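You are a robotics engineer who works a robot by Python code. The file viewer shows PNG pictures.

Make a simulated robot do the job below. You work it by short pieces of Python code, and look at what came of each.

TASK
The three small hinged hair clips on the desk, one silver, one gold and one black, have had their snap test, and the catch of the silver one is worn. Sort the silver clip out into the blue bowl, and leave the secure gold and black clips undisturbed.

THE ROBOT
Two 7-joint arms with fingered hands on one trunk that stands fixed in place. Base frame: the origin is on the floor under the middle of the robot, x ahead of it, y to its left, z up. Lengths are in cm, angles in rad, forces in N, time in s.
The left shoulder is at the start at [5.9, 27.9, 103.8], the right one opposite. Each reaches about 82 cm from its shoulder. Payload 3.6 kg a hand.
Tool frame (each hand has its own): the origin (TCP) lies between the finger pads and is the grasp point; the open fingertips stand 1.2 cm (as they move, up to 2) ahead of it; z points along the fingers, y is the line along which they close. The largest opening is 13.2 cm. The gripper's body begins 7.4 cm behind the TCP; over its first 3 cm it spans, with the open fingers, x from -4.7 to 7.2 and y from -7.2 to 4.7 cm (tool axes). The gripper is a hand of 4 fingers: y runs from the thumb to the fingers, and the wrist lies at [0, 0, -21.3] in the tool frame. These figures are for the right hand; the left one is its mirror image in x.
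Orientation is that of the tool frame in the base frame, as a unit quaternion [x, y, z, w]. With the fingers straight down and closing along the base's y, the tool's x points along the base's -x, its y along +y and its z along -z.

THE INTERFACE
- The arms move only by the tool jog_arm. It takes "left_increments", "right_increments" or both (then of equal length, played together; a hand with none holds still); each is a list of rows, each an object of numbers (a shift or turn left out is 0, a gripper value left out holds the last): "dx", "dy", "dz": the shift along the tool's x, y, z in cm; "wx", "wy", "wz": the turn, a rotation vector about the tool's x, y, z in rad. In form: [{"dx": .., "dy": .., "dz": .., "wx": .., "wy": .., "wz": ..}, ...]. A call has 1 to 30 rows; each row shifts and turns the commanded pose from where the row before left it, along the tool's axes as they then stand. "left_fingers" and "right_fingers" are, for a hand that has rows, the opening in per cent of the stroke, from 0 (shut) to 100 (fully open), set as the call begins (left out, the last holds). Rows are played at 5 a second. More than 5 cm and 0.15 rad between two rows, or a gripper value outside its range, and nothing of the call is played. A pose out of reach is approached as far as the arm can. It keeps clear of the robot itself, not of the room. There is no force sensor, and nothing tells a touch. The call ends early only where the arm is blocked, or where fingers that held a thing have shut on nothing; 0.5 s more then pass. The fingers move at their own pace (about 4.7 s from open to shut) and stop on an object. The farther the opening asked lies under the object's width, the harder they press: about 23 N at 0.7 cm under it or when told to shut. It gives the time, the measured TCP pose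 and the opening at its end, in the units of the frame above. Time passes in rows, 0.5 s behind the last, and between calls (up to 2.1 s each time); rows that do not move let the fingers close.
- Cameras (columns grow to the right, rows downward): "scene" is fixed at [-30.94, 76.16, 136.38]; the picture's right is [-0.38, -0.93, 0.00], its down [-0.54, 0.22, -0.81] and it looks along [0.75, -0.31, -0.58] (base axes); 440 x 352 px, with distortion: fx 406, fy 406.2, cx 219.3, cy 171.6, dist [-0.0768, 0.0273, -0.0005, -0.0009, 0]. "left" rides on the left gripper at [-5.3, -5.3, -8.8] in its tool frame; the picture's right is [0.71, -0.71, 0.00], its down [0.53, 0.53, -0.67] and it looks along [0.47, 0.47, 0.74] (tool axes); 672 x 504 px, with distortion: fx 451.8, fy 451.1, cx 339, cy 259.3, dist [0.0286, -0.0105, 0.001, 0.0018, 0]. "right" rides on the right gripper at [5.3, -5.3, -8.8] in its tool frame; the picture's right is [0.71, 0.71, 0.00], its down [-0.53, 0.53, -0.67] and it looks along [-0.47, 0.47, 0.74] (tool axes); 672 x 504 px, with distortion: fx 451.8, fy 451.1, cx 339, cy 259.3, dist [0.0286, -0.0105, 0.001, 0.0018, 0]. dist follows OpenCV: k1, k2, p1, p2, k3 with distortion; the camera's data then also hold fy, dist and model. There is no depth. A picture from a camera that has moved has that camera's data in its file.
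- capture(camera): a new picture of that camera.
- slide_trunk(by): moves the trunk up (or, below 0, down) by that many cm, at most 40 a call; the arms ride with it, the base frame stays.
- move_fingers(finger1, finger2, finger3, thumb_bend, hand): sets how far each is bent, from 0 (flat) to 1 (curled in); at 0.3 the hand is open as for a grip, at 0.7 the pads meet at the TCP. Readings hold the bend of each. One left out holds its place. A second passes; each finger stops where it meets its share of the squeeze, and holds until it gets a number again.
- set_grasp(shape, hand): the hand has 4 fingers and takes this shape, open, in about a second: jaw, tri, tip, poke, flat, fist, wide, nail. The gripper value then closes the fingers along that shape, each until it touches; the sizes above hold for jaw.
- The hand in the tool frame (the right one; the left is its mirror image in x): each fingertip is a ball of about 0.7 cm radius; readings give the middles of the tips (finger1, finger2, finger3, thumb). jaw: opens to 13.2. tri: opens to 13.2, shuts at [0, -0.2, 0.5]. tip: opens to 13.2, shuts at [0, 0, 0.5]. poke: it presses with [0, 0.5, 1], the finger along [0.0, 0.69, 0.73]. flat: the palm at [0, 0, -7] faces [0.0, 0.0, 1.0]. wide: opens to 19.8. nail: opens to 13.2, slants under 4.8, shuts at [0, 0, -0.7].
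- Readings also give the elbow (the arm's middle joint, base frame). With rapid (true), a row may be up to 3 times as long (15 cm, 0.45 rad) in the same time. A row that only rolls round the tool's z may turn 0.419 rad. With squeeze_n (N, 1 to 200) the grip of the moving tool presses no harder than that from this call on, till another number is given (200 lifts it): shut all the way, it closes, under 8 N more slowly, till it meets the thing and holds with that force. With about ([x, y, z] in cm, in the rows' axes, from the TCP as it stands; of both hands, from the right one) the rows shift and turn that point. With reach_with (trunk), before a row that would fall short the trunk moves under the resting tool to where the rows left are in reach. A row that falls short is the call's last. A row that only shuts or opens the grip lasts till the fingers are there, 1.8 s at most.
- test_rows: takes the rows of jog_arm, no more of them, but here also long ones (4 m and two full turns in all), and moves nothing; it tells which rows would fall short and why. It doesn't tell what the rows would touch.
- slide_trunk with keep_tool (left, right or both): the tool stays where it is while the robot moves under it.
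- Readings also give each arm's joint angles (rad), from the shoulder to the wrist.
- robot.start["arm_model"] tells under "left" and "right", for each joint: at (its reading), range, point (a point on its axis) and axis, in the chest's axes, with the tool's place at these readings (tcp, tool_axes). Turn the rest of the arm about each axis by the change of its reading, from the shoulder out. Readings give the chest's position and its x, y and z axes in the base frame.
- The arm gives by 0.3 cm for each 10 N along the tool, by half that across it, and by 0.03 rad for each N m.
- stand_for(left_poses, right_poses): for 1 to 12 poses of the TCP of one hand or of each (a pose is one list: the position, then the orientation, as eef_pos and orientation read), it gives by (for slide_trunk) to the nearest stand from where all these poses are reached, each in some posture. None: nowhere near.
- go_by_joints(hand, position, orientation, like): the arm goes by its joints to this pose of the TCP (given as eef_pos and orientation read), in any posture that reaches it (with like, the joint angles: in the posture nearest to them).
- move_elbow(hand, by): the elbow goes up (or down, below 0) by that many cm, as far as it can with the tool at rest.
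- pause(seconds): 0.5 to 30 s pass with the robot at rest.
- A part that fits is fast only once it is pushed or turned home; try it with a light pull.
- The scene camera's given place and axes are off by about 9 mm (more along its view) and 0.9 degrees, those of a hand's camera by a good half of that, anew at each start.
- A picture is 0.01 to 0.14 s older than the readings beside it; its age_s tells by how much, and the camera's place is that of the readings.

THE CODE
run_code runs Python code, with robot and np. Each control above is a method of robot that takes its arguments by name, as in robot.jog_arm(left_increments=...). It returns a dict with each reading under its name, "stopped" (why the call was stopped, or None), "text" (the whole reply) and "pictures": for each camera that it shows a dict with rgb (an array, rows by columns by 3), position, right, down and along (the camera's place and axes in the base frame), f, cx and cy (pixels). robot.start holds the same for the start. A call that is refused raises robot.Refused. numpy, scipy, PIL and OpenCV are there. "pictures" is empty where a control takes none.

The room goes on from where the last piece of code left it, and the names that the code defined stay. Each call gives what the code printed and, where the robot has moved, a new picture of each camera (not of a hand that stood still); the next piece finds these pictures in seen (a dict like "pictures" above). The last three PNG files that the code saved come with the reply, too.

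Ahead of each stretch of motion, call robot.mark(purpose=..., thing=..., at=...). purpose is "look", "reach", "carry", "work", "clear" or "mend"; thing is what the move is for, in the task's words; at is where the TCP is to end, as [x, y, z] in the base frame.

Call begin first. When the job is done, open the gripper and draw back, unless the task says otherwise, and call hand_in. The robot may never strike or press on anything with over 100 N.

Request:
begin()

```text
The code runs in /workdir/runs/start0.
time: 0.0
left_eef_pos: [33.17, 39.8, 103.85]
left_orientation: [0.0, 1.0, 0.0, 0.001]
left_opening: 13.17
left_shape: jaw
left_bend: [0.3, 0.3, 0.3, 0.3]
left_fingertips: [[-7.35, -0.01, 0.57], [0.01, 7.3, 0.45], [7.34, 0.05, 0.48], [0.06, -7.28, 0.52]]
left_joint angles: [1.175, 1.679, -0.408, 2.025, -1.07, 2.012, -0.735]
left_elbow: [14.29, 56.81, 111.65]
right_eef_pos: [41.67, 3.65, 98.91]
right_orientation: [0.0, 1.0, 0.0, 0.0]
right_opening: 13.16
right_shape: jaw
right_bend: [0.3, 0.3, 0.3, 0.3]
right_fingertips: [[7.19, 0.02, 0.54], [-0.01, 7.24, 0.59], [-7.23, 0.0, 0.51], [0.04, -7.32, 0.46]]
right_joint angles: [1.745, 0.264, -0.833, 1.398, 1.56, -2.011, -0.075]
right_elbow: [36.56, -22.27, 107.99]
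trunk travel left (down, up): [-30.5, 37.0]
chest position: [2.0, -0.06, 102.76]
chest axes: [[0.9957, 0.0, -0.0923], [0.0, 1.0, -0.0001], [0.0923, 0.0001, 0.9957]]
at 0 s; pictures: scene, right, left
```

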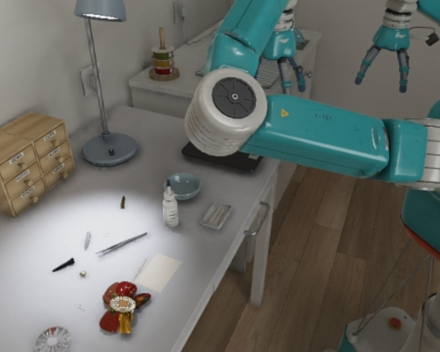

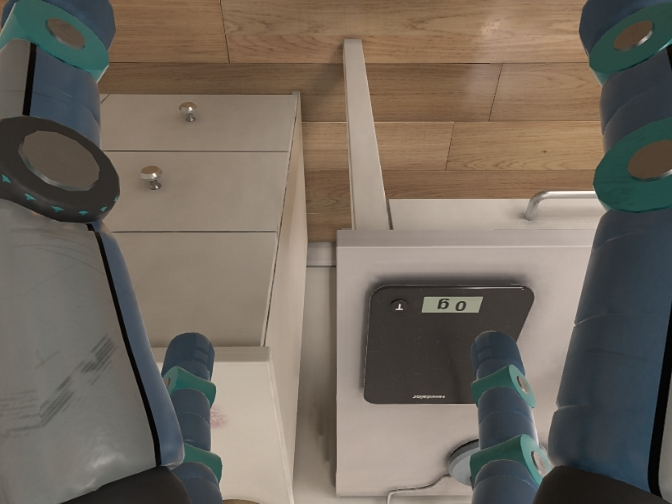

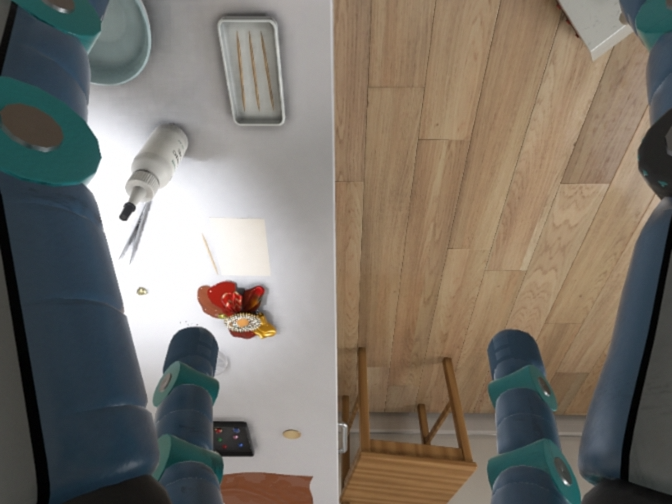

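```python
import numpy as np, cv2
from PIL import Image
s=robot.start
print(s.keys())
for k,v in s['pictures'].items():
    print(k,{a:(b if a!='rgb' else b.shape) for a,b in v.items()})
print(s['arm_model'])
sc=s['pictures']['scene']['rgb']
Image.fromarray(sc).resize((1320,1056),Image.LANCZOS).save('sc.png')
Image.fromarray(sc[160:320,20:240]).resize((1320,960),Image.BICUBIC).save('sc2.png')
Image.fromarray(s['pictures']['left']['rgb']).resize((1344,1008),Image.BICUBIC).save('l.png')
```

```text
dict_keys(['stopped', 'text', 'time', 'left_eef_pos', 'left_orientation', 'left_opening', 'left_shape', 'left_bend', 'left_fingertips', 'left_joint angles', 'left_elbow', 'right_eef_pos', 'right_orientation', 'right_opening', 'right_shape', 'right_bend', 'right_fingertips', 'right_joint angles', 'right_elbow', 'trunk travel left (down, up)', 'chest position', 'chest axes', 'pictures', 'arm_model'])
scene {'position': array([-30.94,  76.16, 136.38]), 'right': array([-0.376 , -0.9266,  0.    ]), 'down': array([-0.5381,  0.2183, -0.8141]), 'along': array([ 0.7544, -0.3061, -0.5807]), 'f': 406.0, 'cx': 219.3, 'cy': 171.6, 'fy': 406.2, 'dist': array([-0.0768,  0.0273, -0.0005, -0.0009,  0.    ]), 'model': 'radial', 'age_s': 0.113, 'rgb': (352, 440, 3)}
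right {'position': array([ 36.49,  -1.82, 107.65]), 'right': array([-0.707 ,  0.7072,  0.    ]), 'down': array([0.5257, 0.5256, 0.6689]), 'along': array([ 0.473 ,  0.4729, -0.7433]), 'f': 451.8, 'cx': 339.0, 'cy': 259.3, 'fy': 451.1, 'dist': array([ 0.0286, -0.0105,  0.001 ,  0.0018,  0.    ]), 'model': 'radial', 'age_s': 0.043, 'rgb': (504, 672, 3)}
left {'position': array([ 38.57,  34.49, 112.49]), 'right': array([-7.076e-01, -7.066e-01, -1.000e-04]), 'down': array([-0.5257,  0.5265,  0.6682]), 'along': array([-0.4721,  0.4728, -0.744 ]), 'f': 451.8, 'cx': 339.0, 'cy': 259.3, 'fy': 451.1, 'dist': array([ 0.0286, -0.0105,  0.001 ,  0.0018,  0.    ]), 'model': 'radial', 'age_s': 0.039, 'rgb': (504, 672, 3)}
{'left': {'at': [1.17426, 1.67848, -0.40911, 2.02528, -1.07041, 2.01149, -0.73443], 'range': [[-1.15192, 2.96706], [-0.40143, 2.56563], [-2.56563, 2.56563], [0.03491, 2.51327], [-2.86234, 2.86234], [-2.00713, 2.00713], [-3.00197, 3.00197]], 'point': [[1.9, 21.45, 0.14], [3.75, 27.89, 1.33], [5.4, 36.87, 3.38], [11.33, 57.02, 10.06], [17.9, 52.99, 15.89], [28.95, 39.84, 25.3], [29.46, 39.84, 19.82]], 'axis': [[0.0003, -0.9553, -0.2956], [0.3855, -0.2726, 0.8815], [-0.1761, -0.9595, -0.2198], [0.6777, 0.0437, -0.7341], [-0.5642, 0.6712, -0.4808], [0.739, 0.6702, 0.0686], [-0.0924, 0.0, 0.9957]], 'slides': [False, False, False, False, False, False, False], 'tcp': [30.92, 39.84, 4.1], 'tool_axes': [[-0.9957, -0.0001, -0.0924], [-0.0001, 1.0, 0.0], [0.0924, 0.0, -0.9957]]}, 'right': {'at': [1.74515, 0.2632, -0.83339, 1.39818, 1.56032, -2.01062, -0.07453], 'range': [[-1.15192, 2.96706], [-0.40143, 2.56563], [-2.56563, 2.56563], [0.03491, 2.51327], [-2.86234, 2.86234], [-2.00713, 2.00713], [-3.00197, 3.00197]], 'point': [[1.9, -21.46, 0.14], [3.87, -27.57, 2.4], [13.09, -26.76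, 3.85], [34.16, -22.25, 8.45], [37.31, -14.14, 12.65], [37.84, 3.54, 21.07], [38.35, 3.54, 15.6]], 'axis': [[-0.0003, -0.9554, 0.2955], [0.1743, -0.291, -0.9407], [0.984, 0.0864, 0.1556], [-0.1048, -0.4253, 0.899], [0.0274, 0.9024, 0.4301], [0.993, -0.0742, 0.0924], [0.0927, -0.0001, -0.9957]], 'slides': [False, False, False, False, False, False, False], 'tcp': [39.82, 3.53, -0.12], 'tool_axes': [[-0.9957, -0.0004, -0.0927], [-0.0004, 1.0, -0.0001], [0.0927, -0.0001, -0.9957]]}}
at 0 s; pictures: sc.png, sc2.png, l.png
```

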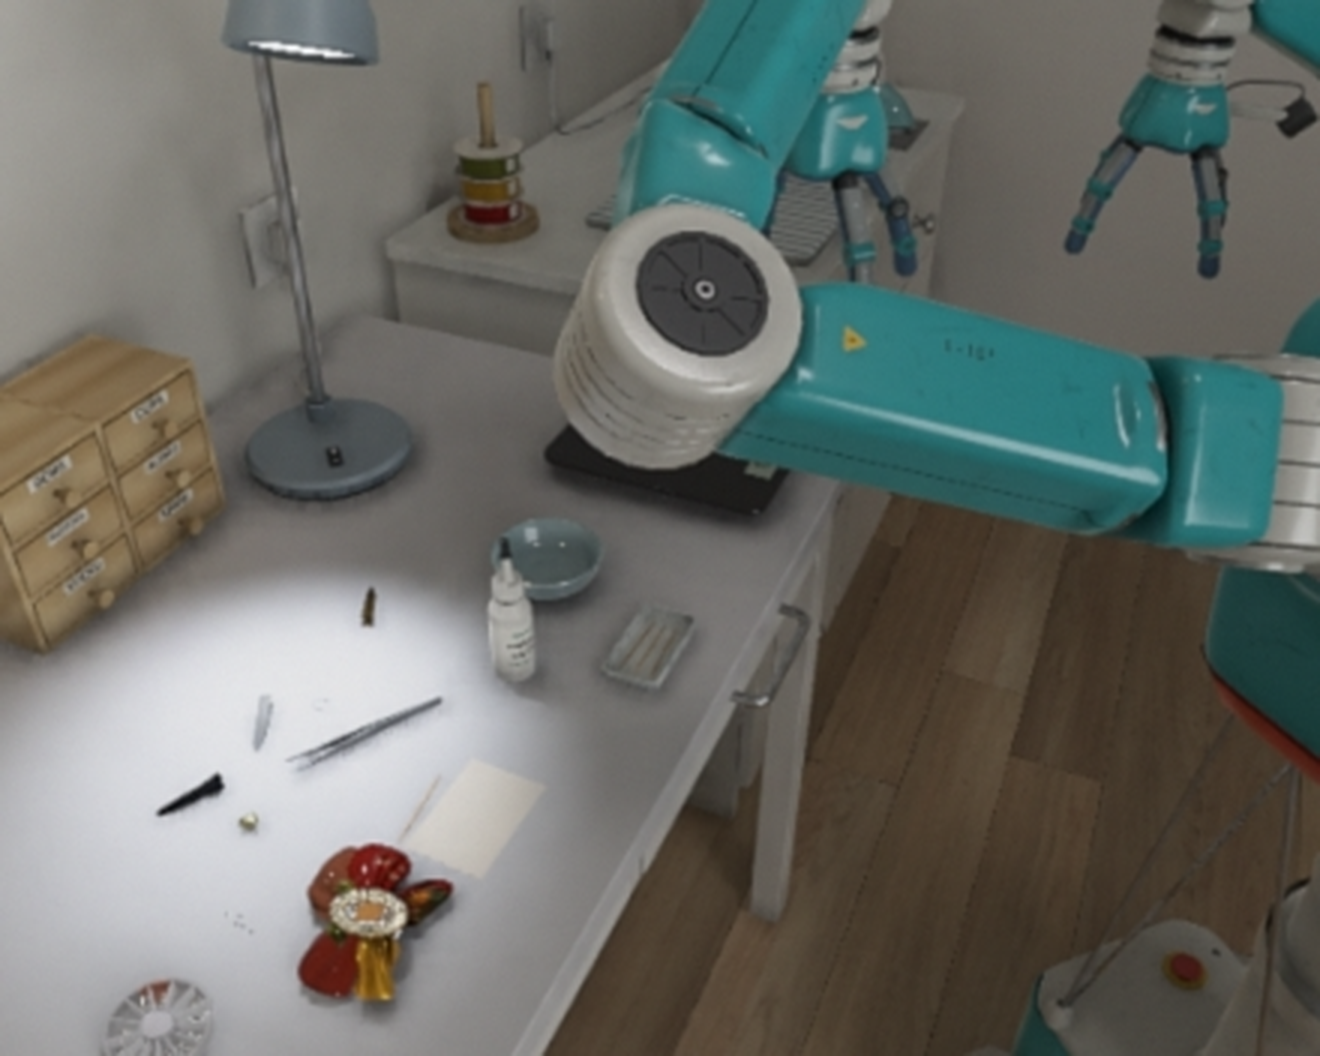

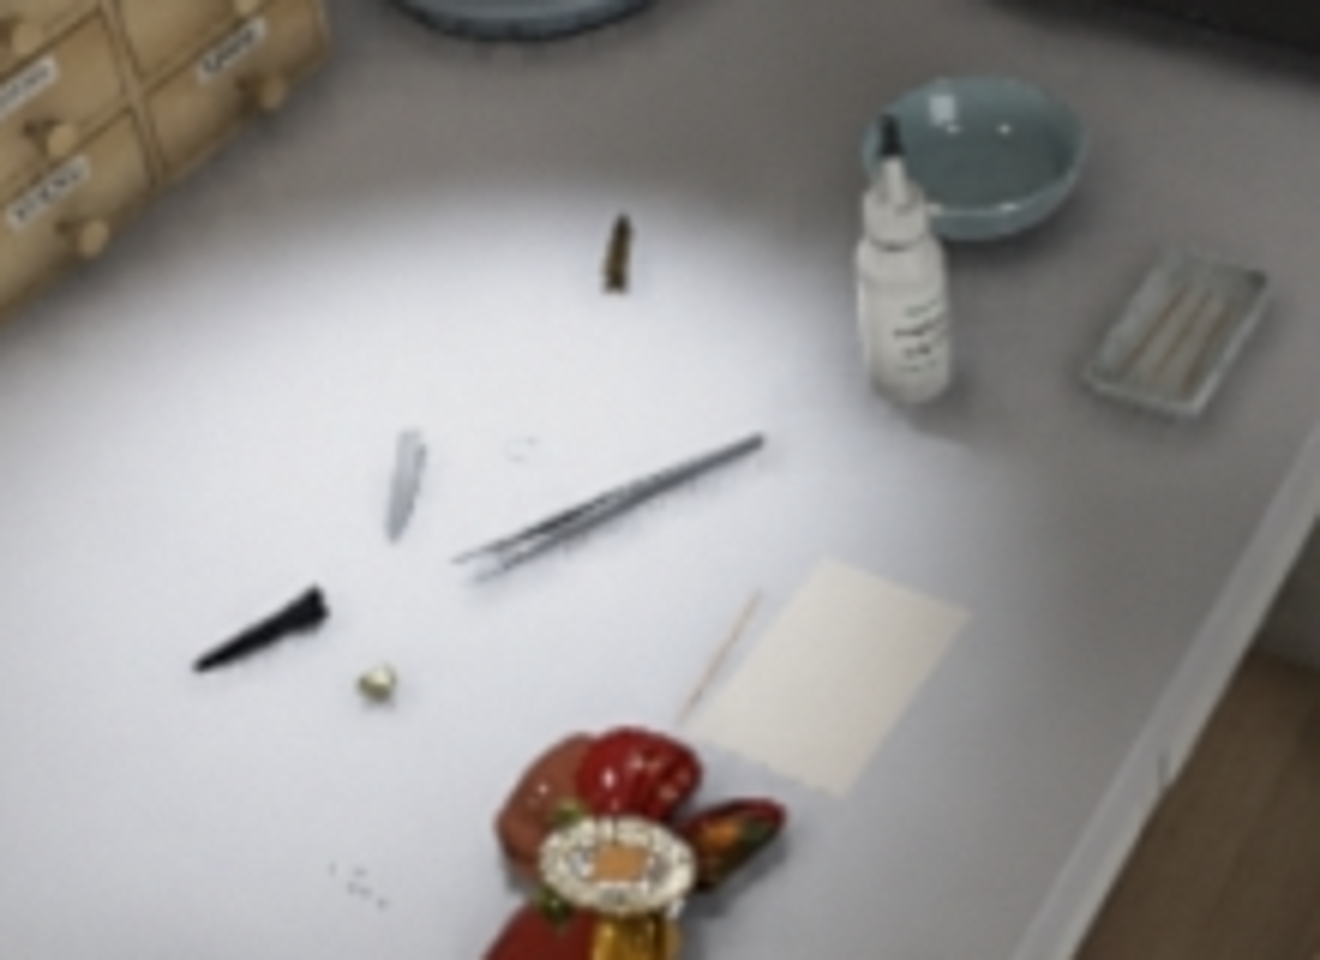

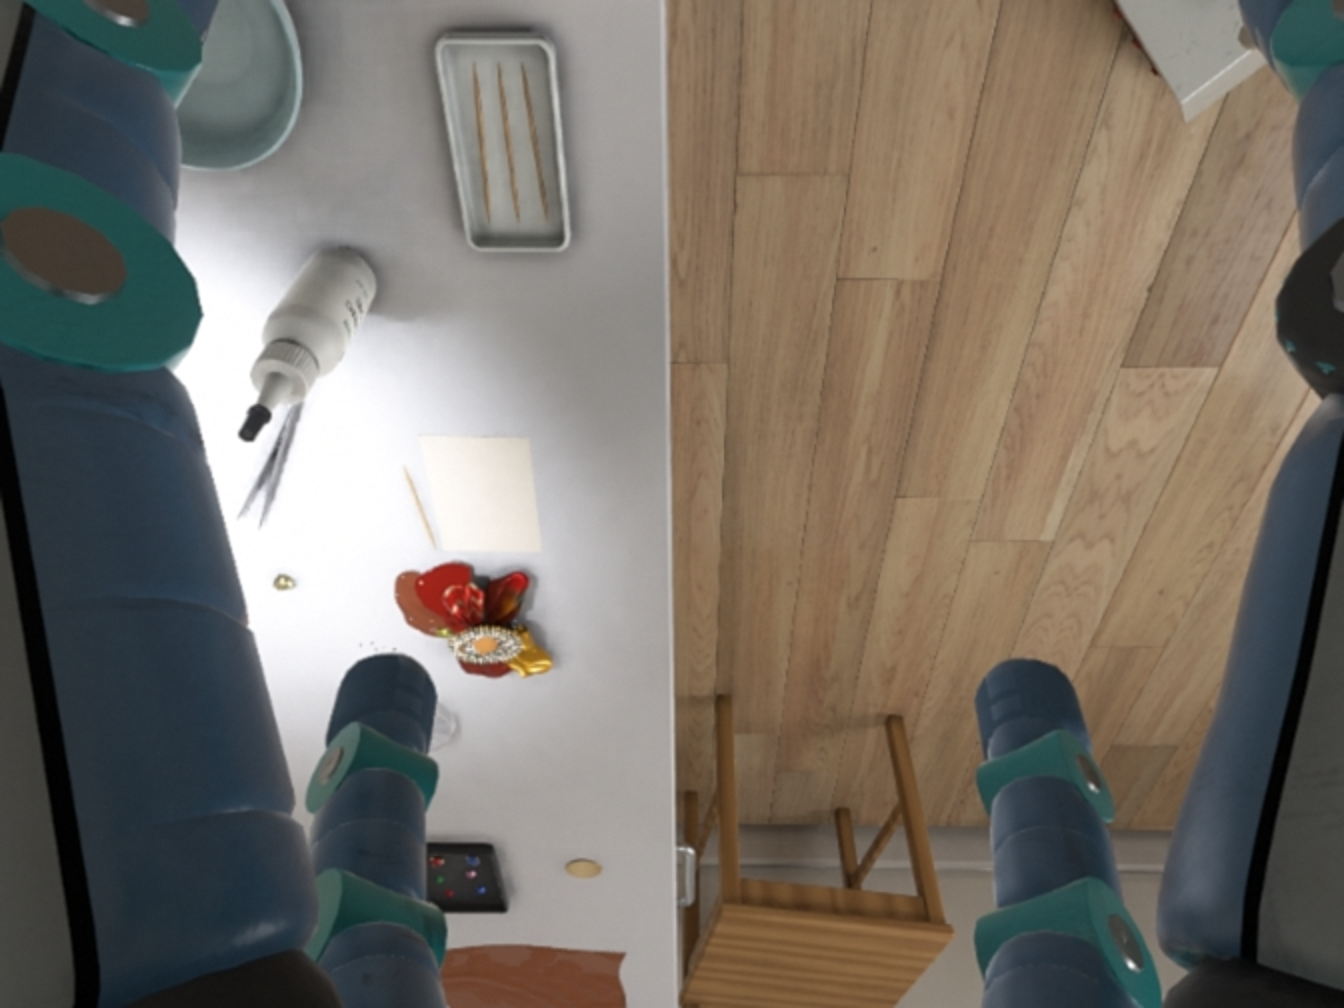

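```python
from scipy.spatial.transform import Rotation as Rot
def K(p): return np.array([[p['f'],0,p['cx']],[0,p.get('fy',p['f']),p['cy']],[0,0,1.]])
def ray(p,uv):
    x=cv2.undistortPoints(np.array([[uv]],float),K(p),np.array(p['dist']))[0,0]
    d=np.array(p['right'])*x[0]+np.array(p['down'])*x[1]+np.array(p['along'])
    return np.array(p['position'],float),d/np.linalg.norm(d)
def onz(p,uv,z):
    o,d=ray(p,uv); return o+d*(z-o[2])/d[2]
def proj(p,X):
    X=np.atleast_2d(X).astype(float)-p['position']
    C=X@np.array([p['right'],p['down'],p['along']]).T
    return cv2.projectPoints(C,np.zeros(3),np.zeros(3),K(p),np.array(p['dist']))[0][:,0]
def tri(obs):
    A=np.zeros((3,3));b=np.zeros(3);rs=[]
    for p,uv in obs:
        o,d=ray(p,uv);M=np.eye(3)-np.outer(d,d);A+=M;b+=M@o;rs.append((o,M))
    X=np.linalg.solve(A,b)
    return X,[np.linalg.norm(M@(X-o)) for o,M in rs]
P0=s['pictures']; S0=P0['scene'];L0=P0['left'];R0=P0['right']
def s3(u,v): return ((u+.5)/3-.5,(v+.5)/3-.5)
def s6(u,v): return (20+(u+.5)/6-.5,160+(v+.5)/6-.5)
def l2(u,v): return ((u+.5)/2-.5,(v+.5)/2-.5)
pairs={'card1':(s6(829,558),l2(419,435)),'card2':(s6(974,611),l2(529,438)),'card3':(s6(843,800),l2(542,551)),'card4':(s6(685,727),l2(441,549)),
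'bead':(s6(378,683),l2(284,582)),'bottletip':(s6(888,118),l2(248,432)),'brooch':(s6(620,862),l2(485,645))}
for k,(a,b) in pairs.items(): print(k,tri([(S0,a),(L0,b)]))
```

```text
card1 (array([28.1483978 , 65.50274229, 73.35841045]), [np.float64(0.5806462772038923), np.float64(0.5806462772039006)])
card2 (array([23.89404696, 61.48606914, 73.41328211]), [np.float64(0.647083595903548), np.float64(0.6470835959035475)])
card3 (array([17.95295493, 67.72126944, 73.31604068]), [np.float64(0.6758465825209314), np.float64(0.6758465825209689)])
card4 (array([22.43142029, 71.75891148, 73.50210444]), [np.float64(0.6907264997017618), np.float64(0.6907264997017397)])
bead (array([27.68820213, 80.87313643, 73.66432234]), [np.float64(0.7213494179520917), np.float64(0.7213494179520822)])
bottletip (array([35.9652172 , 60.26367051, 85.57819359]), [np.float64(0.48375153642509483), np.float64(0.48375153642511665)])
brooch (array([16.41105545, 74.83297699, 75.5527119 ]), [np.float64(0.657855843391876), np.float64(0.6578558433918734)])
at 0 s; pictures: none, as the robot has not moved
```

```python
Z=73.4
pts={'silver_a':s6(412,430),'silver_b':s6(394,541),'black_a':s6(318,600),'black_b':s6(196,668),'gold_a':s6(623,215),'gold_b':s6(614,292),
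'tw_a':s6(765,438),'tw_b':s6(455,560),'tw_c':s6(470,583),'ring':s6(521,449),'bottlebase':s6(912,385),'lampbase':s3(328,452),'lampfoot':s3(318,402),
'drawer_f1':s3(43,651),'drawer_f2':s3(226,510),'deskcorner':s3(362,317),'deskedge1':s3(515,1050),'deskedge2':s3(835,490)}
for k,v in pts.items(): print(k,onz(S0,v,Z).round(1))
for z in (76,77,78):
    print(z,[onz(S0,s6(*uv),z).round(1) for uv in [(862,150),(1085,140),(975,78),(975,213)]])
    print(z,[onz(L0,l2(*uv),z).round(1) for uv in [(301,70),(215,169),(285,0),(275,143)]])
print(robot.stand_for(left_poses=[[36,78,74,0,1,0,0]]))
```

```text
silver_a [40.6 78.7 73.4]
silver_b [35.1 80.  73.4]
black_a [33.2 82.9 73.4]
black_b [31.6 87.1 73.4]
gold_a [50.4 68.8 73.4]
gold_b [45.7 70.1 73.4]
tw_a [35.4 66.5 73.4]
tw_b [33.4 78.1 73.4]
tw_c [32.1 77.8 73.4]
ring [38.1 75.  73.4]
bottlebase [36.1 60.6 73.4]
lampbase [72.7 68.6 73.4]
lampfoot [82.8 67.9 73.4]
drawer_f1 [52.1 94.5 73.4]
drawer_f2 [66.4 78.9 73.4]
deskcorner [100.7  60.   73.4]
deskedge1 [ 6.4 69.6 73.4]
deskedge2 [48.6 26.4 73.4]
76 [array([47.6, 59.1, 76. ]), array([44.8, 50.5, 76. ]), array([50.7, 53.3, 76. ]), array([41.9, 56.1, 76. ])]
76 [array([41.3, 51.7, 76. ]), array([41.9, 57.4, 76. ]), array([42.9, 50. , 76. ]), array([40.7, 54.8, 76. ])]
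77 [array([46.3, 59.4, 77. ]), array([43.5, 50.9, 77. ]), array([49.3, 53.7, 77. ]), array([40.7, 56.4, 77. ])]
77 [array([41.3, 51.2, 77. ]), array([41.8, 56.8, 77. ]), array([42.8, 49.6, 77. ]), array([40.7, 54.3, 77. ])]
78 [array([45. , 59.7, 78. ]), array([42.3, 51.3, 78. ]), array([48. , 54.1, 78. ]), array([39.5, 56.8, 78. ])]
78 [array([41.2, 50.7, 78. ]), array([41.7, 56.2, 78. ]), array([42.7, 49.1, 78. ]), array([40.6, 53.7, 78. ])]
{'stopped': None, 'text': 'by: None', 'by': None, 'pictures': {}}
at 0 s; pictures: scene
```

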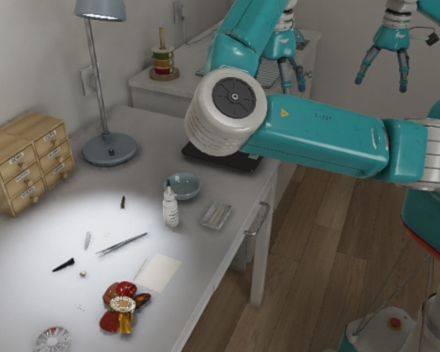

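```python
def ori(yaw,tilt=0.,tdir=None):
    # tool down; tool y = base y turned by yaw; then tool z leans by tilt toward heading tdir
    R=Rot.from_euler('z',yaw)*Rot.from_quat([0,1,0,0])
    if tilt:
        d=np.array([np.cos(tdir),np.sin(tdir),0]); ax=np.cross([0,0,-1.],d)
        R=Rot.from_rotvec(ax*tilt)*R
    return R
import time
t=time.time()
c=np.array([37.6,79.4,73.8])
for yaw in (-13,167):
  for td in (58,20,-13):
    out=[]
    for tl in (0,3,6,9,12,16,20,25,30):
        R=ori(np.radians(yaw),np.radians(tl),np.radians(td))
        r=robot.stand_for(left_poses=[list(c)+list(R.as_quat())])
        out.append((tl,r['by']))
    print(yaw,td,out)
print(time.time()-t)
```

```text
-13 58 [(0, None), (3, None), (6, -20.0), (9, -10.0), (12, -10.0), (16, -10.0), (20, -10.0), (25, -10.0), (30, -10.0)]
-13 20 [(0, None), (3, None), (6, None), (9, -10.0), (12, -10.0), (16, -10.0), (20, -10.0), (25, -10.0), (30, -10.0)]
-13 -13 [(0, None), (3, None), (6, None), (9, None), (12, None), (16, None), (20, None), (25, None), (30, -20.0)]
167 58 [(0, None), (3, None), (6, -20.0), (9, -10.0), (12, -10.0), (16, -10.0), (20, -10.0), (25, -10.0), (30, -10.0)]
167 20 [(0, None), (3, None), (6, None), (9, -10.0), (12, -10.0), (16, -10.0), (20, -10.0), (25, -10.0), (30, -10.0)]
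167 -13 [(0, None), (3, None), (6, None), (9, None), (12, None), (16, None), (20, None), (25, None), (30, -20.0)]
3.055790662765503
at 0 s; pictures: scene
```

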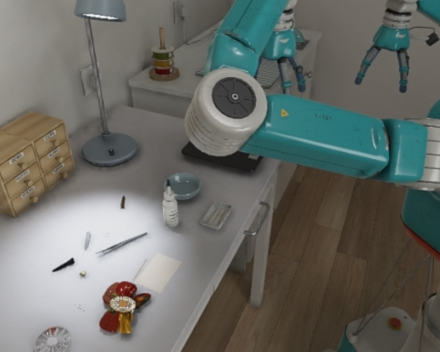

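```python
def ortho(p,x0,x1,y0,y1,z,res):
    xs=np.arange(x0,x1,1/res);ys=np.arange(y1,y0,-1/res)
    XX,YY=np.meshgrid(xs,ys);X=np.stack([XX.ravel(),YY.ravel(),np.full(XX.size,z)],1)
    C=(X-p['position'])@np.array([p['right'],p['down'],p['along']]).T
    x=C[:,0]/C[:,2];y=C[:,1]/C[:,2];r2=x*x+y*y;k1,k2,p1,p2,k3=p['dist']
    f=1+k1*r2+k2*r2*r2
    xd=x*f+2*p1*x*y+p2*(r2+2*x*x);yd=y*f+p1*(r2+2*y*y)+2*p2*x*y
    u=p['f']*xd+p['cx'];v=p['fy']*yd+p['cy']
    bad=(C[:,2]<=0)|(r2>1.5);u[bad]=-10
    return cv2.remap(p['rgb'],u.reshape(XX.shape).astype('f4'),v.reshape(XX.shape).astype('f4'),cv2.INTER_CUBIC)
def grid(im,x0,x1,y0,y1,res,step):
    im=im.copy()
    for x in np.arange(np.ceil(x0/step)*step,x1,step):
        u=int(round((x-x0)*res));ov=im.copy();cv2.line(ov,(u,0),(u,im.shape[0]),(255,0,0),1);im=cv2.addWeighted(ov,.3,im,.7,0);cv2.putText(im,'%g'%x,(u+2,12),0,.4,(255,0,0),1)
    for y in np.arange(np.ceil(y0/step)*step,y1,step):
        v=int(round((y1-y)*res));ov=im.copy();cv2.line(ov,(0,v),(im.shape[1],v),(255,0,0),1);im=cv2.addWeighted(ov,.3,im,.7,0);cv2.putText(im,'%g'%y,(2,v-2),0,.4,(255,0,0),1)
    return im
caps=[robot.capture(camera='scene')['pictures']['scene'] for i in range(4)]
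Sav=dict(S0);Sav['rgb']=np.mean([c['rgb'].astype(float) for c in caps+[S0]],0).astype('u1')
Image.fromarray(grid(ortho(Sav,0,100,20,110,Z,11),0,100,20,110,11,10)).save('o1.png')
Image.fromarray(grid(ortho(L0,0,60,35,100,Z,16),0,60,35,100,16,10)).save('o2.png')
Image.fromarray(Sav['rgb'][0:60,60:150]).resize((1080,720),Image.BICUBIC).save('o3.png')
```

```text
at 0 s; pictures: o1.png, o2.png, o3.png
```

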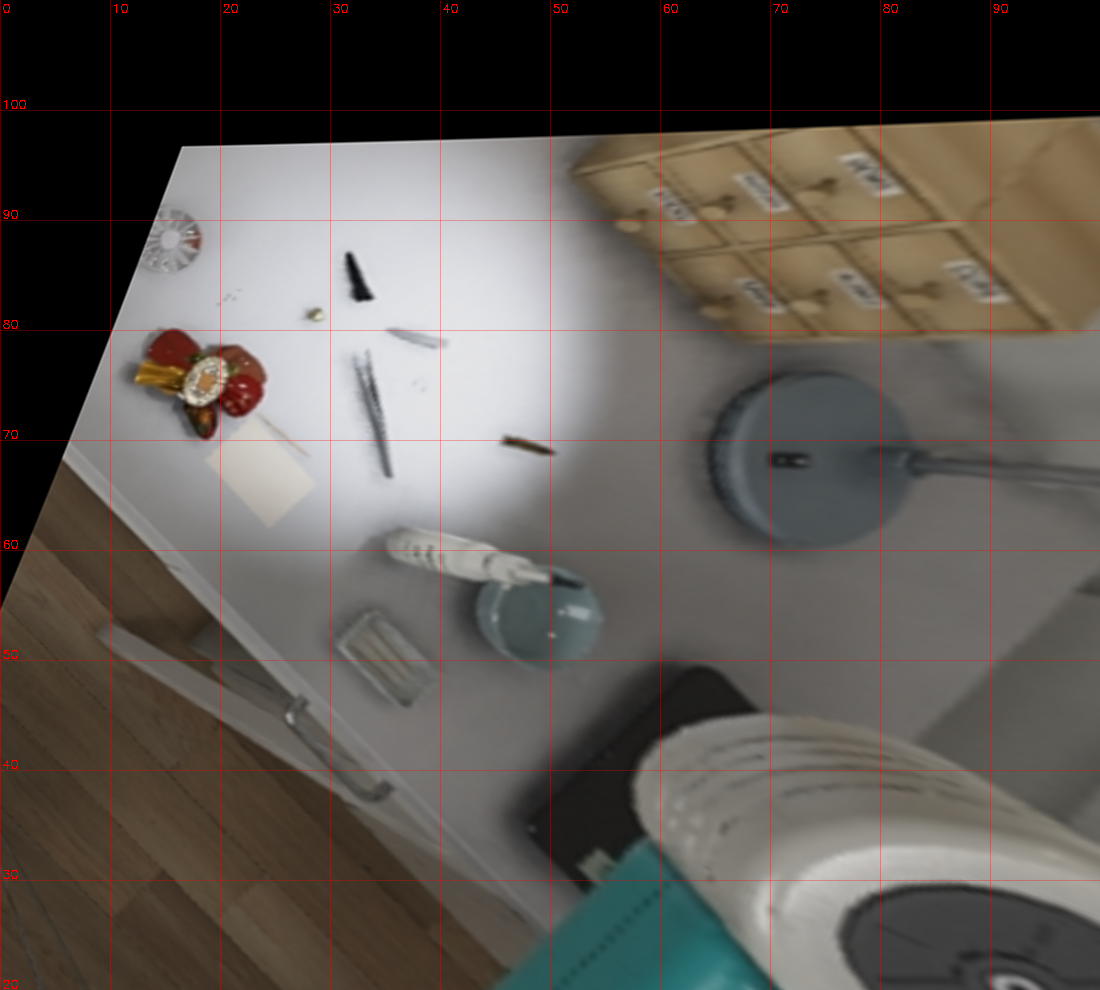

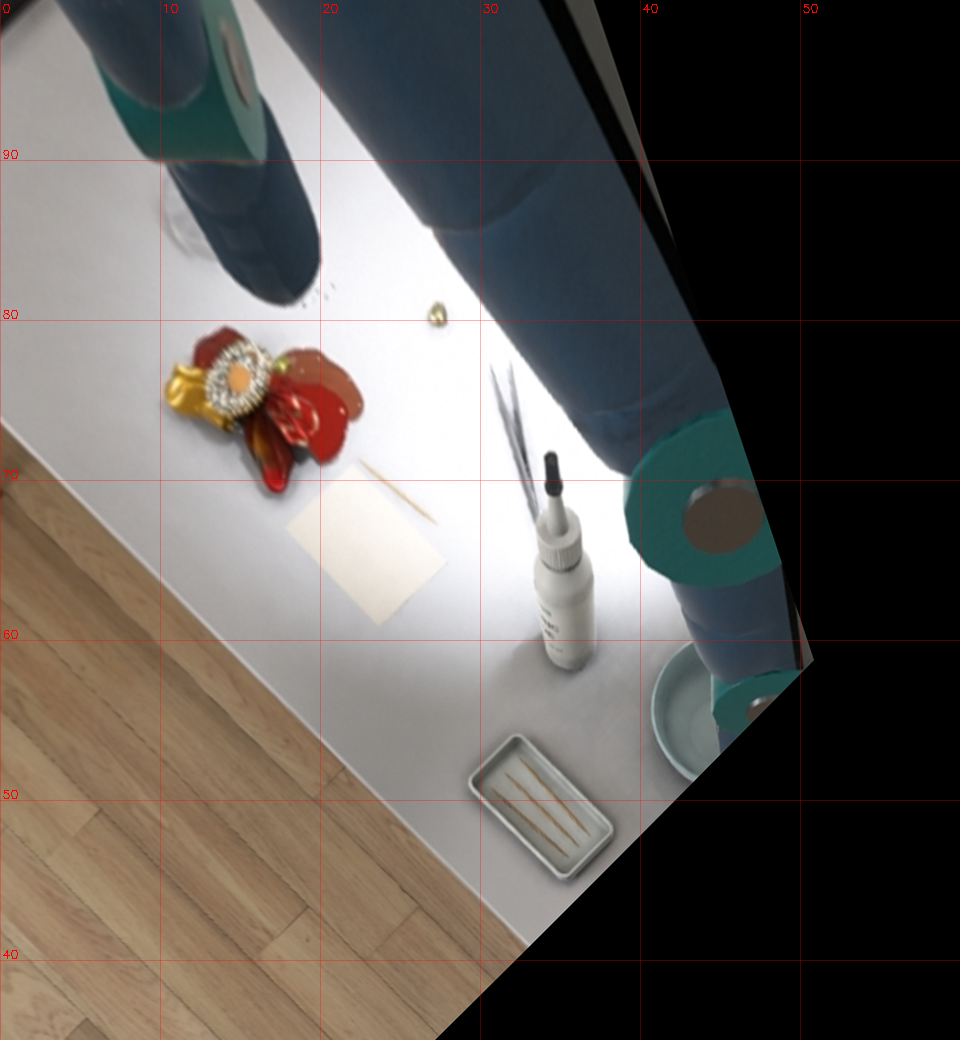

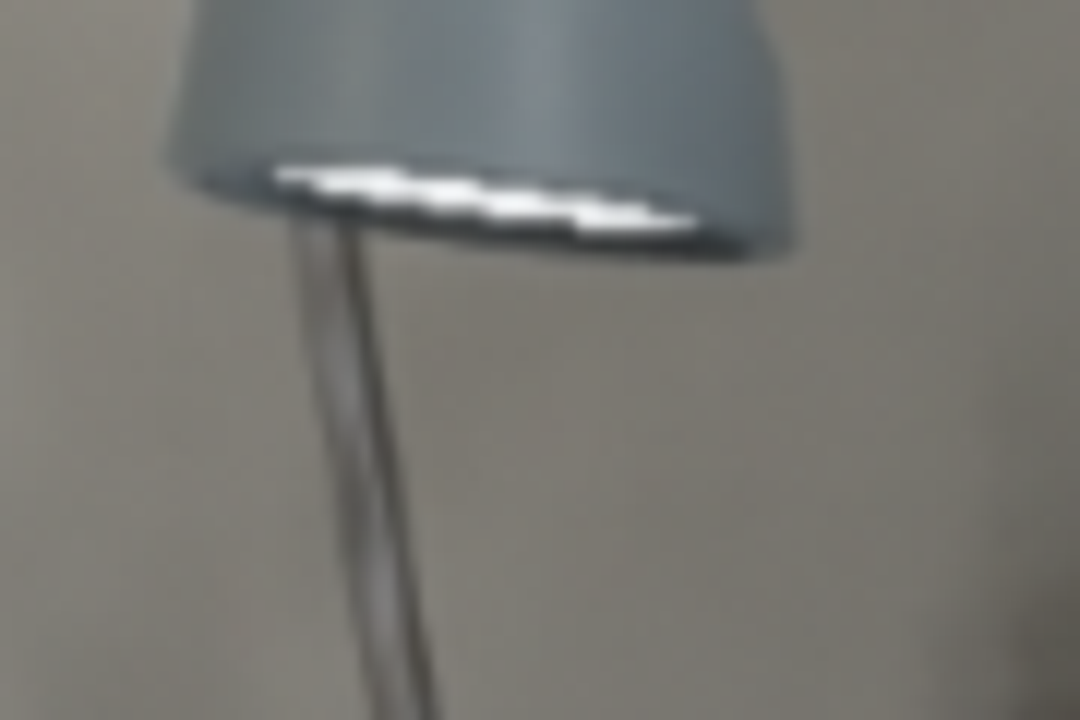

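```python
from scipy.optimize import least_squares
o,d=ray(S0,(60+485/12-.5,202/12-.5))
print(o,d)
# rim ellipse -> axis
_,dl=ray(S0,(60+168/12-.5,160/12-.5));_,dr=ray(S0,(60+795/12-.5,245/12-.5))
ang=np.arccos(dl@dr);e=(dr-dl);e/=np.linalg.norm(e);n=np.cross(d,e);n*=np.sign(-n[2])
for a in (6,8,10):
    ax=n*np.cos(np.radians(a))-d*np.sin(np.radians(a));print(a,ax.round(3))
for t in (75,80,85,90,95,100): print(t,(o+d*t).round(1),'diam',round(ang*t,1))
res=2
im=ortho(Sav,0,100,20,110,Z,res).astype(float).mean(2)
xs=np.arange(0,100,1/res);ys=np.arange(110,20,-1/res);XX,YY=np.meshgrid(xs,ys)
m=np.zeros(im.shape,'u1')
poly=np.array([(19,95),(48,95),(60,80),(61,65),(57,61),(42,64),(33,63),(29,54),(25,55),(14,66),(11,72),(14,83)])
cv2.fillPoly(m,[np.stack([poly[:,0]*res,(110-poly[:,1])*res],1).astype('i4')],1)
m=m>0
for cx,cy,r in [(18,75,8),(24,67,6.5),(32,85,4),(28.5,81.5,2),(38,79.3,4),(33,75,4),(34.5,69,4),(48,69.5,4),(15,88,4.5)]:
    m&=np.hypot(XX-cx,YY-cy)>r
X=np.stack([XX[m],YY[m],np.full(m.sum(),Z)],1);I=im[m]
def model(p,t):
    A=o+d*t;ax=np.array([p[0],p[1],Z])-A;ax/=np.linalg.norm(ax)
    V=X-A;r=np.linalg.norm(V,axis=1);V=V/r[:,None];c=V@ax
    u=np.clip((c-np.cos(p[2]))/(np.cos(p[3])-np.cos(p[2])),0,1);u=u*u*(3-2*u)
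    L=p[4]+p[6]*(X[:,0]-35)/30+p[7]*(X[:,1]-75)/30+p[5]*u*(-V[:,2])*(50/r)**2
    L=np.maximum(L,1e-3);L=L/(1+L**p[8])**(1/p[8])
    return 255*p[9]*L**(1/2.2),ax
for t in (70,75,80,85,90,95,100,105):
    r=least_squares(lambda p:model(p,t)[0]-I,[33,78,.5,.3,.2,1,0,0,2,.95],loss='soft_l1')
    print(t,(o+d*t).round(1),round(r.cost),r.x.round(2),model(r.x,t)[1].round(2))
```

```text
[-30.94  76.16 136.38] [ 0.96593473 -0.10255104 -0.23759919]
6 [-0.308  0.246 -0.919]
8 [-0.341  0.249 -0.907]
10 [-0.373  0.251 -0.893]
75 [ 41.5  68.5 118.6] diam 8.5
80 [ 46.3  68.  117.4] diam 9.1
85 [ 51.2  67.4 116.2] diam 9.7
90 [ 56.   66.9 115. ] diam 10.3
95 [ 60.8  66.4 113.8] diam 10.8
100 [ 65.7  65.9 112.6] diam 11.4
70 [ 36.7  69.  119.7] 12856 [35.51 77.82  0.43 -0.    0.27  1.05 -0.1   0.16  2.33  0.95] [-0.02  0.19 -0.98]
75 [ 41.5  68.5 118.6] 9587 [ 3.542e+01  7.837e+01  4.500e-01 -1.800e-01  0.000e+00  1.000e-02
 -0.000e+00  0.000e+00  2.400e-01  1.220e+01] [-0.13  0.21 -0.97]
80 [ 46.3  68.  117.4] 6929 [ 3.524e+01  7.868e+01  4.800e-01  1.400e-01  2.600e-01  6.700e-01
 -6.000e-02  1.100e-01  2.046e+01  9.000e-01] [-0.24  0.23 -0.94]
85 [ 51.2  67.4 116.2] 5753 [ 3.489e+01  7.895e+01  4.800e-01  0.000e+00  2.300e-01  7.700e-01
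 -5.000e-02  9.000e-02  6.370e+00  9.200e-01] [-0.34  0.24 -0.91]
90 [ 56.   66.9 115. ] 6735 [ 3.427e+01  7.926e+01  4.800e-01 -0.000e+00  2.200e-01  8.100e-01
 -3.000e-02  9.000e-02  4.810e+00  9.400e-01] [-0.45  0.25 -0.86]
95 [ 60.8  66.4 113.8] 8757 [ 3.360e+01  7.961e+01  4.600e-01 -0.000e+00  2.200e-01  9.200e-01
 -3.000e-02  1.000e-01  4.240e+00  9.400e-01] [-0.54  0.26 -0.8 ]
100 [ 65.7  65.9 112.6] 11124 [ 3.215e+01  8.015e+01  4.500e-01  0.000e+00  2.100e-01  1.050e+00
 -2.000e-02  1.000e-01  4.030e+00  9.400e-01] [-0.63  0.27 -0.73]
105 [ 70.5  65.4 111.4] 13107 [29.47 80.93  0.45  0.    0.2   1.25  0.    0.1   3.97  0.95] [-0.71  0.27 -0.66]
at 0 s; pictures: none, as the robot has not moved
```

```python
for c in ([37.6,79.4,73.6],[36.8,78.6,73.6],[38.3,78.6,73.6]):
  for td in (77,100):
    out=[]
    for tl in (0,1,2,3,4,5,6,7,8,10,12):
        R=ori(np.radians(-13),np.radians(tl),np.radians(td))
        r=robot.stand_for(left_poses=[list(c)+list(R.as_quat())])
        out.append((tl,r['by']))
    print(c,td,out)
from scipy.spatial.transform import Slerp
from scipy.interpolate import CubicSpline, PchipInterpolator
def rows_from(poses,p0,R0):
    rows=[];p,R=np.array(p0,float),R0
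    for q,Q in poses:
        dd=R.inv().apply(np.array(q)-p);w=(R.inv()*Q).as_rotvec()
        rows.append(dict(zip(['dx','dy','dz','wx','wy','wz'],map(float,[*dd,*w]))));p,R=np.array(q,float),Q
    return rows
def ease(n):
    t=np.arange(1,n+1)/n;return t*t*(3-2*t)
def bez(P,t):
    P=[np.array(p,float) for p in P]
    while len(P)>1:P=[a*(1-t)+b*t for a,b in zip(P,P[1:])]
    return P[0]
def path(P,Ra,Rb,n):
    sl=Slerp([0,1],Rot.concatenate([Ra,Rb]));return [(bez(P,t),sl(t)) for t in ease(n)]
cp=np.array(s['left_eef_pos'],float);cR=Rot.from_quat(s['left_orientation'])
R1=ori(np.radians(-13),np.radians(5),np.radians(77))
for tgt in ([34.5,71,101],[34.5,70,103],[35,73,101]):
    ps=path([cp,tgt],cR,R1,14)
    print(robot.test_rows(left_increments=rows_from(ps,cp,cR))['text'])
```

```text
[37.6, 79.4, 73.6] 77 [(0, None), (1, None), (2, None), (3, None), (4, None), (5, None), (6, None), (7, -10.0), (8, -10.0), (10, -10.0), (12, -10.0)]
[37.6, 79.4, 73.6] 100 [(0, None), (1, None), (2, None), (3, None), (4, None), (5, None), (6, None), (7, None), (8, -10.0), (10, -10.0), (12, -10.0)]
[36.8, 78.6, 73.6] 77 [(0, None), (1, None), (2, None), (3, None), (4, -10.0), (5, -10.0), (6, -10.0), (7, -10.0), (8, -10.0), (10, -10.0), (12, -10.0)]
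[36.8, 78.6, 73.6] 100 [(0, None), (1, None), (2, None), (3, None), (4, -20.0), (5, -10.0), (6, -10.0), (7, -10.0), (8, -10.0), (10, -10.0), (12, -10.0)]
[38.3, 78.6, 73.6] 77 [(0, None), (1, None), (2, None), (3, None), (4, None), (5, None), (6, -10.0), (7, -10.0), (8, -10.0), (10, -10.0), (12, -10.0)]
[38.3, 78.6, 73.6] 100 [(0, None), (1, None), (2, None), (3, None), (4, None), (5, None), (6, None), (7, -10.0), (8, -10.0), (10, -10.0), (12, -10.0)]
every row is in reach
left fingertips at the last pose, as now bent (base frame): [[41.6, 69.4, 100.6], [36.1, 78.2, 101.3], [27.4, 72.7, 100.6], [32.9, 64.0, 100.0]]
every row is in reach
left fingertips at the last pose, as now bent (base frame): [[41.6, 68.4, 102.6], [36.1, 77.2, 103.3], [27.4, 71.7, 102.7], [32.9, 63.0, 102.0]]
every row is in reach
left fingertips at the last pose, as now bent (base frame): [[42.1, 71.4, 100.6], [36.6, 80.2, 101.3], [27.9, 74.7, 100.6], [33.4, 66.0, 100.0]]
at 0 s; pictures: scene
```

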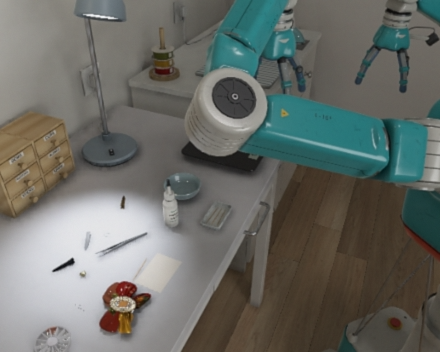

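```python
robot.mark(purpose='reach',thing='silver hair clip',at=[37.0,78.8,73.8])
r=robot.slide_trunk(by=-12);print(r['text'])
r=robot.set_grasp(shape='nail',hand='left');print(r['text'])
```

```text
time: 2.7
left_eef_pos: [33.32, 39.97, 91.82]
left_orientation: [0.0, 1.0, -0.001, -0.002]
left_opening: 13.17
left_shape: jaw
left_bend: [0.3, 0.3, 0.3, 0.3]
left_fingertips: [[-7.35, -0.01, 0.57], [0.01, 7.3, 0.45], [7.34, 0.05, 0.48], [0.06, -7.28, 0.52]]
left_joint angles: [1.038, 1.766, -0.133, 2.075, -1.004, 2.011, -0.716]
left_elbow: [14.6, 57.38, 99.35]
right_eef_pos: [41.69, 3.51, 86.87]
right_orientation: [0.0, 1.0, 0.0, -0.002]
right_opening: 13.16
right_shape: jaw
right_bend: [0.3, 0.3, 0.3, 0.3]
right_fingertips: [[7.19, 0.02, 0.54], [-0.01, 7.24, 0.59], [-7.23, 0.0, 0.51], [0.04, -7.32, 0.46]]
right_joint angles: [1.855, 0.307, -0.838, 1.496, 1.613, -2.014, 0.026]
right_elbow: [39.6, -22.54, 95.99]
trunk travel left (down, up): [-18.5, 49.0]
chest position: [4.34, -0.01, 90.71]
chest axes: [[0.9786, 0.0, -0.206], [0.0, 1.0, -0.0001], [0.206, 0.0001, 0.9786]]
time: 3.6
left_eef_pos: [33.33, 39.96, 91.81]
left_orientation: [0.0, 1.0, -0.001, -0.002]
left_opening: 13.17
left_shape: nail
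left_bend: [0.08, 0.3, 0.09, 0.21]
left_fingertips: [[-9.21, -0.01, -0.67], [0.01, 7.3, 0.45], [9.31, -0.05, -0.76], [0.06, -7.28, 0.52]]
left_joint angles: [1.038, 1.766, -0.133, 2.075, -1.004, 2.011, -0.716]
left_elbow: [14.6, 57.38, 99.35]
right_eef_pos: [41.69, 3.51, 86.85]
right_orientation: [0.0, 1.0, 0.0, -0.002]
right_opening: 13.16
right_shape: jaw
right_bend: [0.3, 0.3, 0.3, 0.3]
right_fingertips: [[7.19, 0.02, 0.54], [-0.01, 7.24, 0.59], [-7.23, 0.0, 0.51], [0.04, -7.32, 0.46]]
right_joint angles: [1.855, 0.307, -0.838, 1.496, 1.613, -2.012, 0.026]
right_elbow: [39.6, -22.54, 95.99]
trunk travel left (down, up): [-18.5, 49.0]
chest position: [4.35, -0.01, 90.71]
chest axes: [[0.9785, 0.0, -0.206], [0.0, 1.0, -0.0001], [0.206, 0.0001, 0.9785]]
at 4 s; pictures: scene, right, left
```

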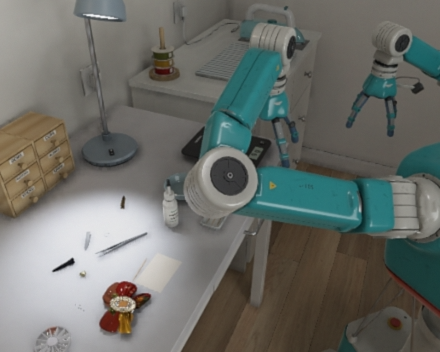

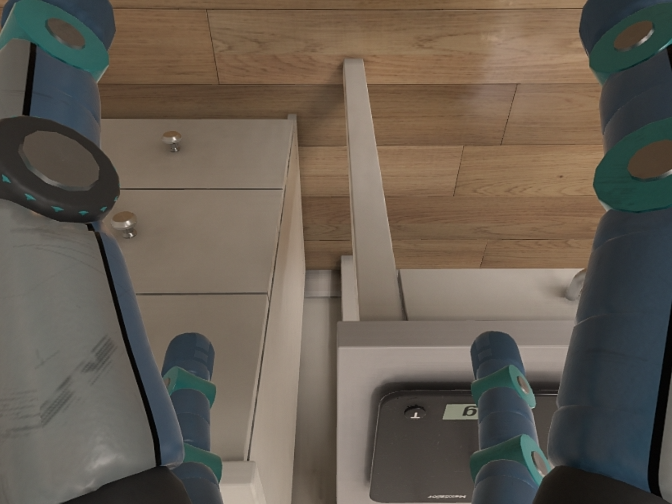

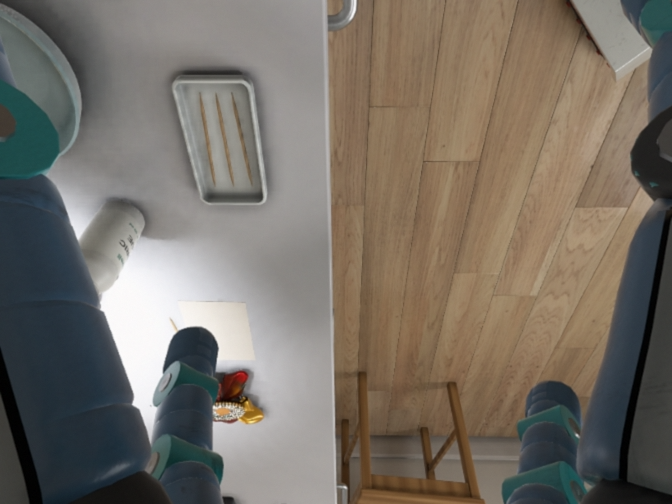

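```python
L1=seen['left'];S1=seen['scene']
cp=np.array(r['left_eef_pos'],float);cR=Rot.from_quat(r['left_orientation'])
R1=ori(np.radians(-13),np.radians(5),np.radians(77))
ps=path([cp,[34,58,92.5],[35.3,71,92.5],[36.3,75,85]],cR,R1,18)
rows=rows_from(ps,cp,cR)
t=robot.test_rows(left_increments=rows);print(t['text'])
print(np.array([p for p,_ in ps]).round(1))
if t['text'].startswith('every row'):
    r=robot.jog_arm(left_increments=rows,left_fingers=18);print(r['text'])
    cp,cR=ps[-1]
```

```text
every row is in reach
left fingertips at the last pose, as now bent (base frame): [[45.2, 72.8, 86.0], [37.8, 82.0, 85.4], [27.1, 76.9, 85.9], [34.6, 67.9, 84.1]]
[[33.3 40.4 91.8]
 [33.4 41.8 91.9]
 [33.5 43.9 91.9]
 [33.6 46.5 92. ]
 [33.8 49.6 92.1]
 [34.  52.9 92.1]
 [34.2 56.3 92. ]
 [34.4 59.6 91.8]
 [34.7 62.7 91.5]
 [35.  65.6 91. ]
 [35.2 68.1 90.3]
 [35.5 70.1 89.4]
 [35.7 71.8 88.5]
 [35.9 73.1 87.5]
 [36.1 74.  86.5]
 [36.2 74.6 85.7]
 [36.3 74.9 85.2]
 [36.3 75.  85. ]]
time: 7.8
left_eef_pos: [36.17, 74.98, 85.06]
left_orientation: [0.113, 0.993, 0.045, 0.007]
left_opening: 2.31
left_shape: nail
left_bend: [0.05, 0.69, 0.05, 0.57]
left_fingertips: [[-9.58, -0.02, -0.93], [-0.03, 1.76, -0.65], [9.7, -0.02, -1.04], [-0.01, -1.76, -0.59]]
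left_joint angles: [0.852, 1.911, -0.644, 1.028, -1.356, 1.676, -2.288]
left_elbow: [11.91, 57.31, 100.75]
right_eef_pos: [41.7, 3.52, 86.84]
right_orientation: [0.0, 1.0, 0.0, -0.002]
right_opening: 13.16
right_shape: jaw
right_bend: [0.3, 0.3, 0.3, 0.3]
right_fingertips: [[7.19, 0.02, 0.54], [-0.01, 7.24, 0.59], [-7.23, 0.0, 0.51], [0.04, -7.32, 0.46]]
right_joint angles: [1.854, 0.307, -0.84, 1.496, 1.613, -2.012, 0.024]
right_elbow: [39.6, -22.54, 95.99]
left joints allow a turn about the tool's z of: [0.698, -5.236]
trunk travel left (down, up): [-18.5, 49.0]
chest position: [4.33, -0.01, 90.76]
chest axes: [[0.9787, 0.0, -0.2054], [0.0, 1.0, -0.0001], [0.2054, 0.0001, 0.9787]]
at 8 s; pictures: scene, left
```

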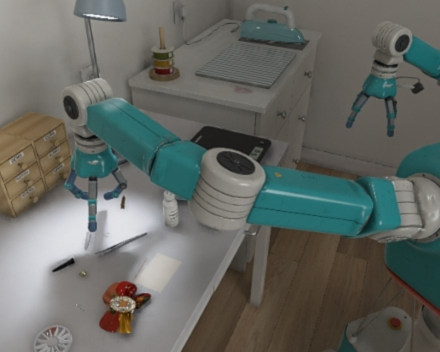

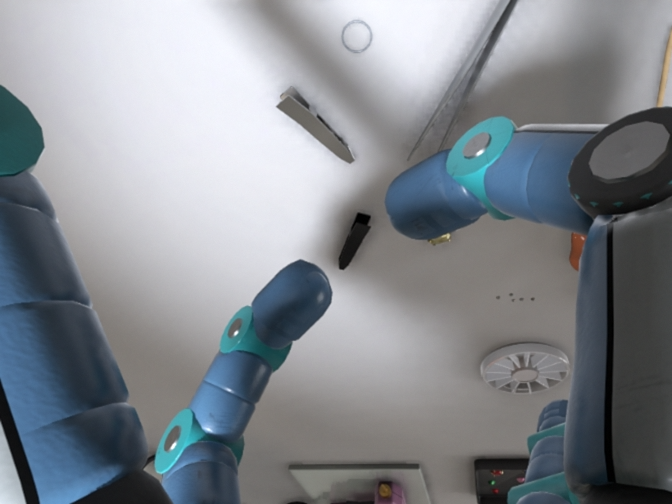

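```python
L2=seen['left'];S2=seen['scene'];r2=r
def crop(p,u0,v0,u1,v1,k,name):
    im=Image.fromarray(p['rgb'][v0:v1,u0:u1]).resize(((u1-u0)*k,(v1-v0)*k),Image.BICUBIC);im.save(name)
    return lambda u,v:(u0+(u+.5)/k-.5,v0+(v+.5)/k-.5)
c1=crop(L2,260,70,380,180,9,'a.png')
Image.fromarray(grid(ortho(L2,15,48,68,95,Z,36),15,48,68,95,36,2)).save('b.png')
c2=crop(S2,40,140,160,290,7,'c.png')
print({k:v for k,v in L2.items() if k!='rgb'})
Rm=Rot.from_quat(r['left_orientation']);T=Rm.apply(r['left_fingertips'])+r['left_eef_pos']
print(T,proj(L2,T),(proj(S2,T)-[40,140]+.5)*7-.5)
```

```text
{'position': array([39.99, 67.75, 93.21]), 'right': array([-0.8469, -0.5276, -0.067 ]), 'down': array([-0.4114,  0.5701,  0.7112]), 'along': array([-0.337 ,  0.6298, -0.6998]), 'f': 451.8, 'cx': 339.0, 'cy': 259.3, 'fy': 451.1, 'dist': array([ 0.0286, -0.0105,  0.001 ,  0.0018,  0.    ]), 'model': 'radial', 'age_s': 0.021}
[[45.47778721 72.72498272 86.02004908]
 [36.57711461 76.62421476 85.86735092]
 [26.68896324 77.05039321 86.05770437]
 [35.77203818 73.21803124 85.48765929]] [[-151.83570772  -68.13287351]
 [ 289.55709801  306.47061483]
 [ 542.73986209  428.44779325]
 [ 392.05568731  231.19268251]] [[436.97056194 196.04150156]
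 [348.92639041 396.38531083]
 [382.31838507 619.34665639]
 [475.68545323 395.30394792]]
at 8 s; pictures: a.png, b.png, c.png
```

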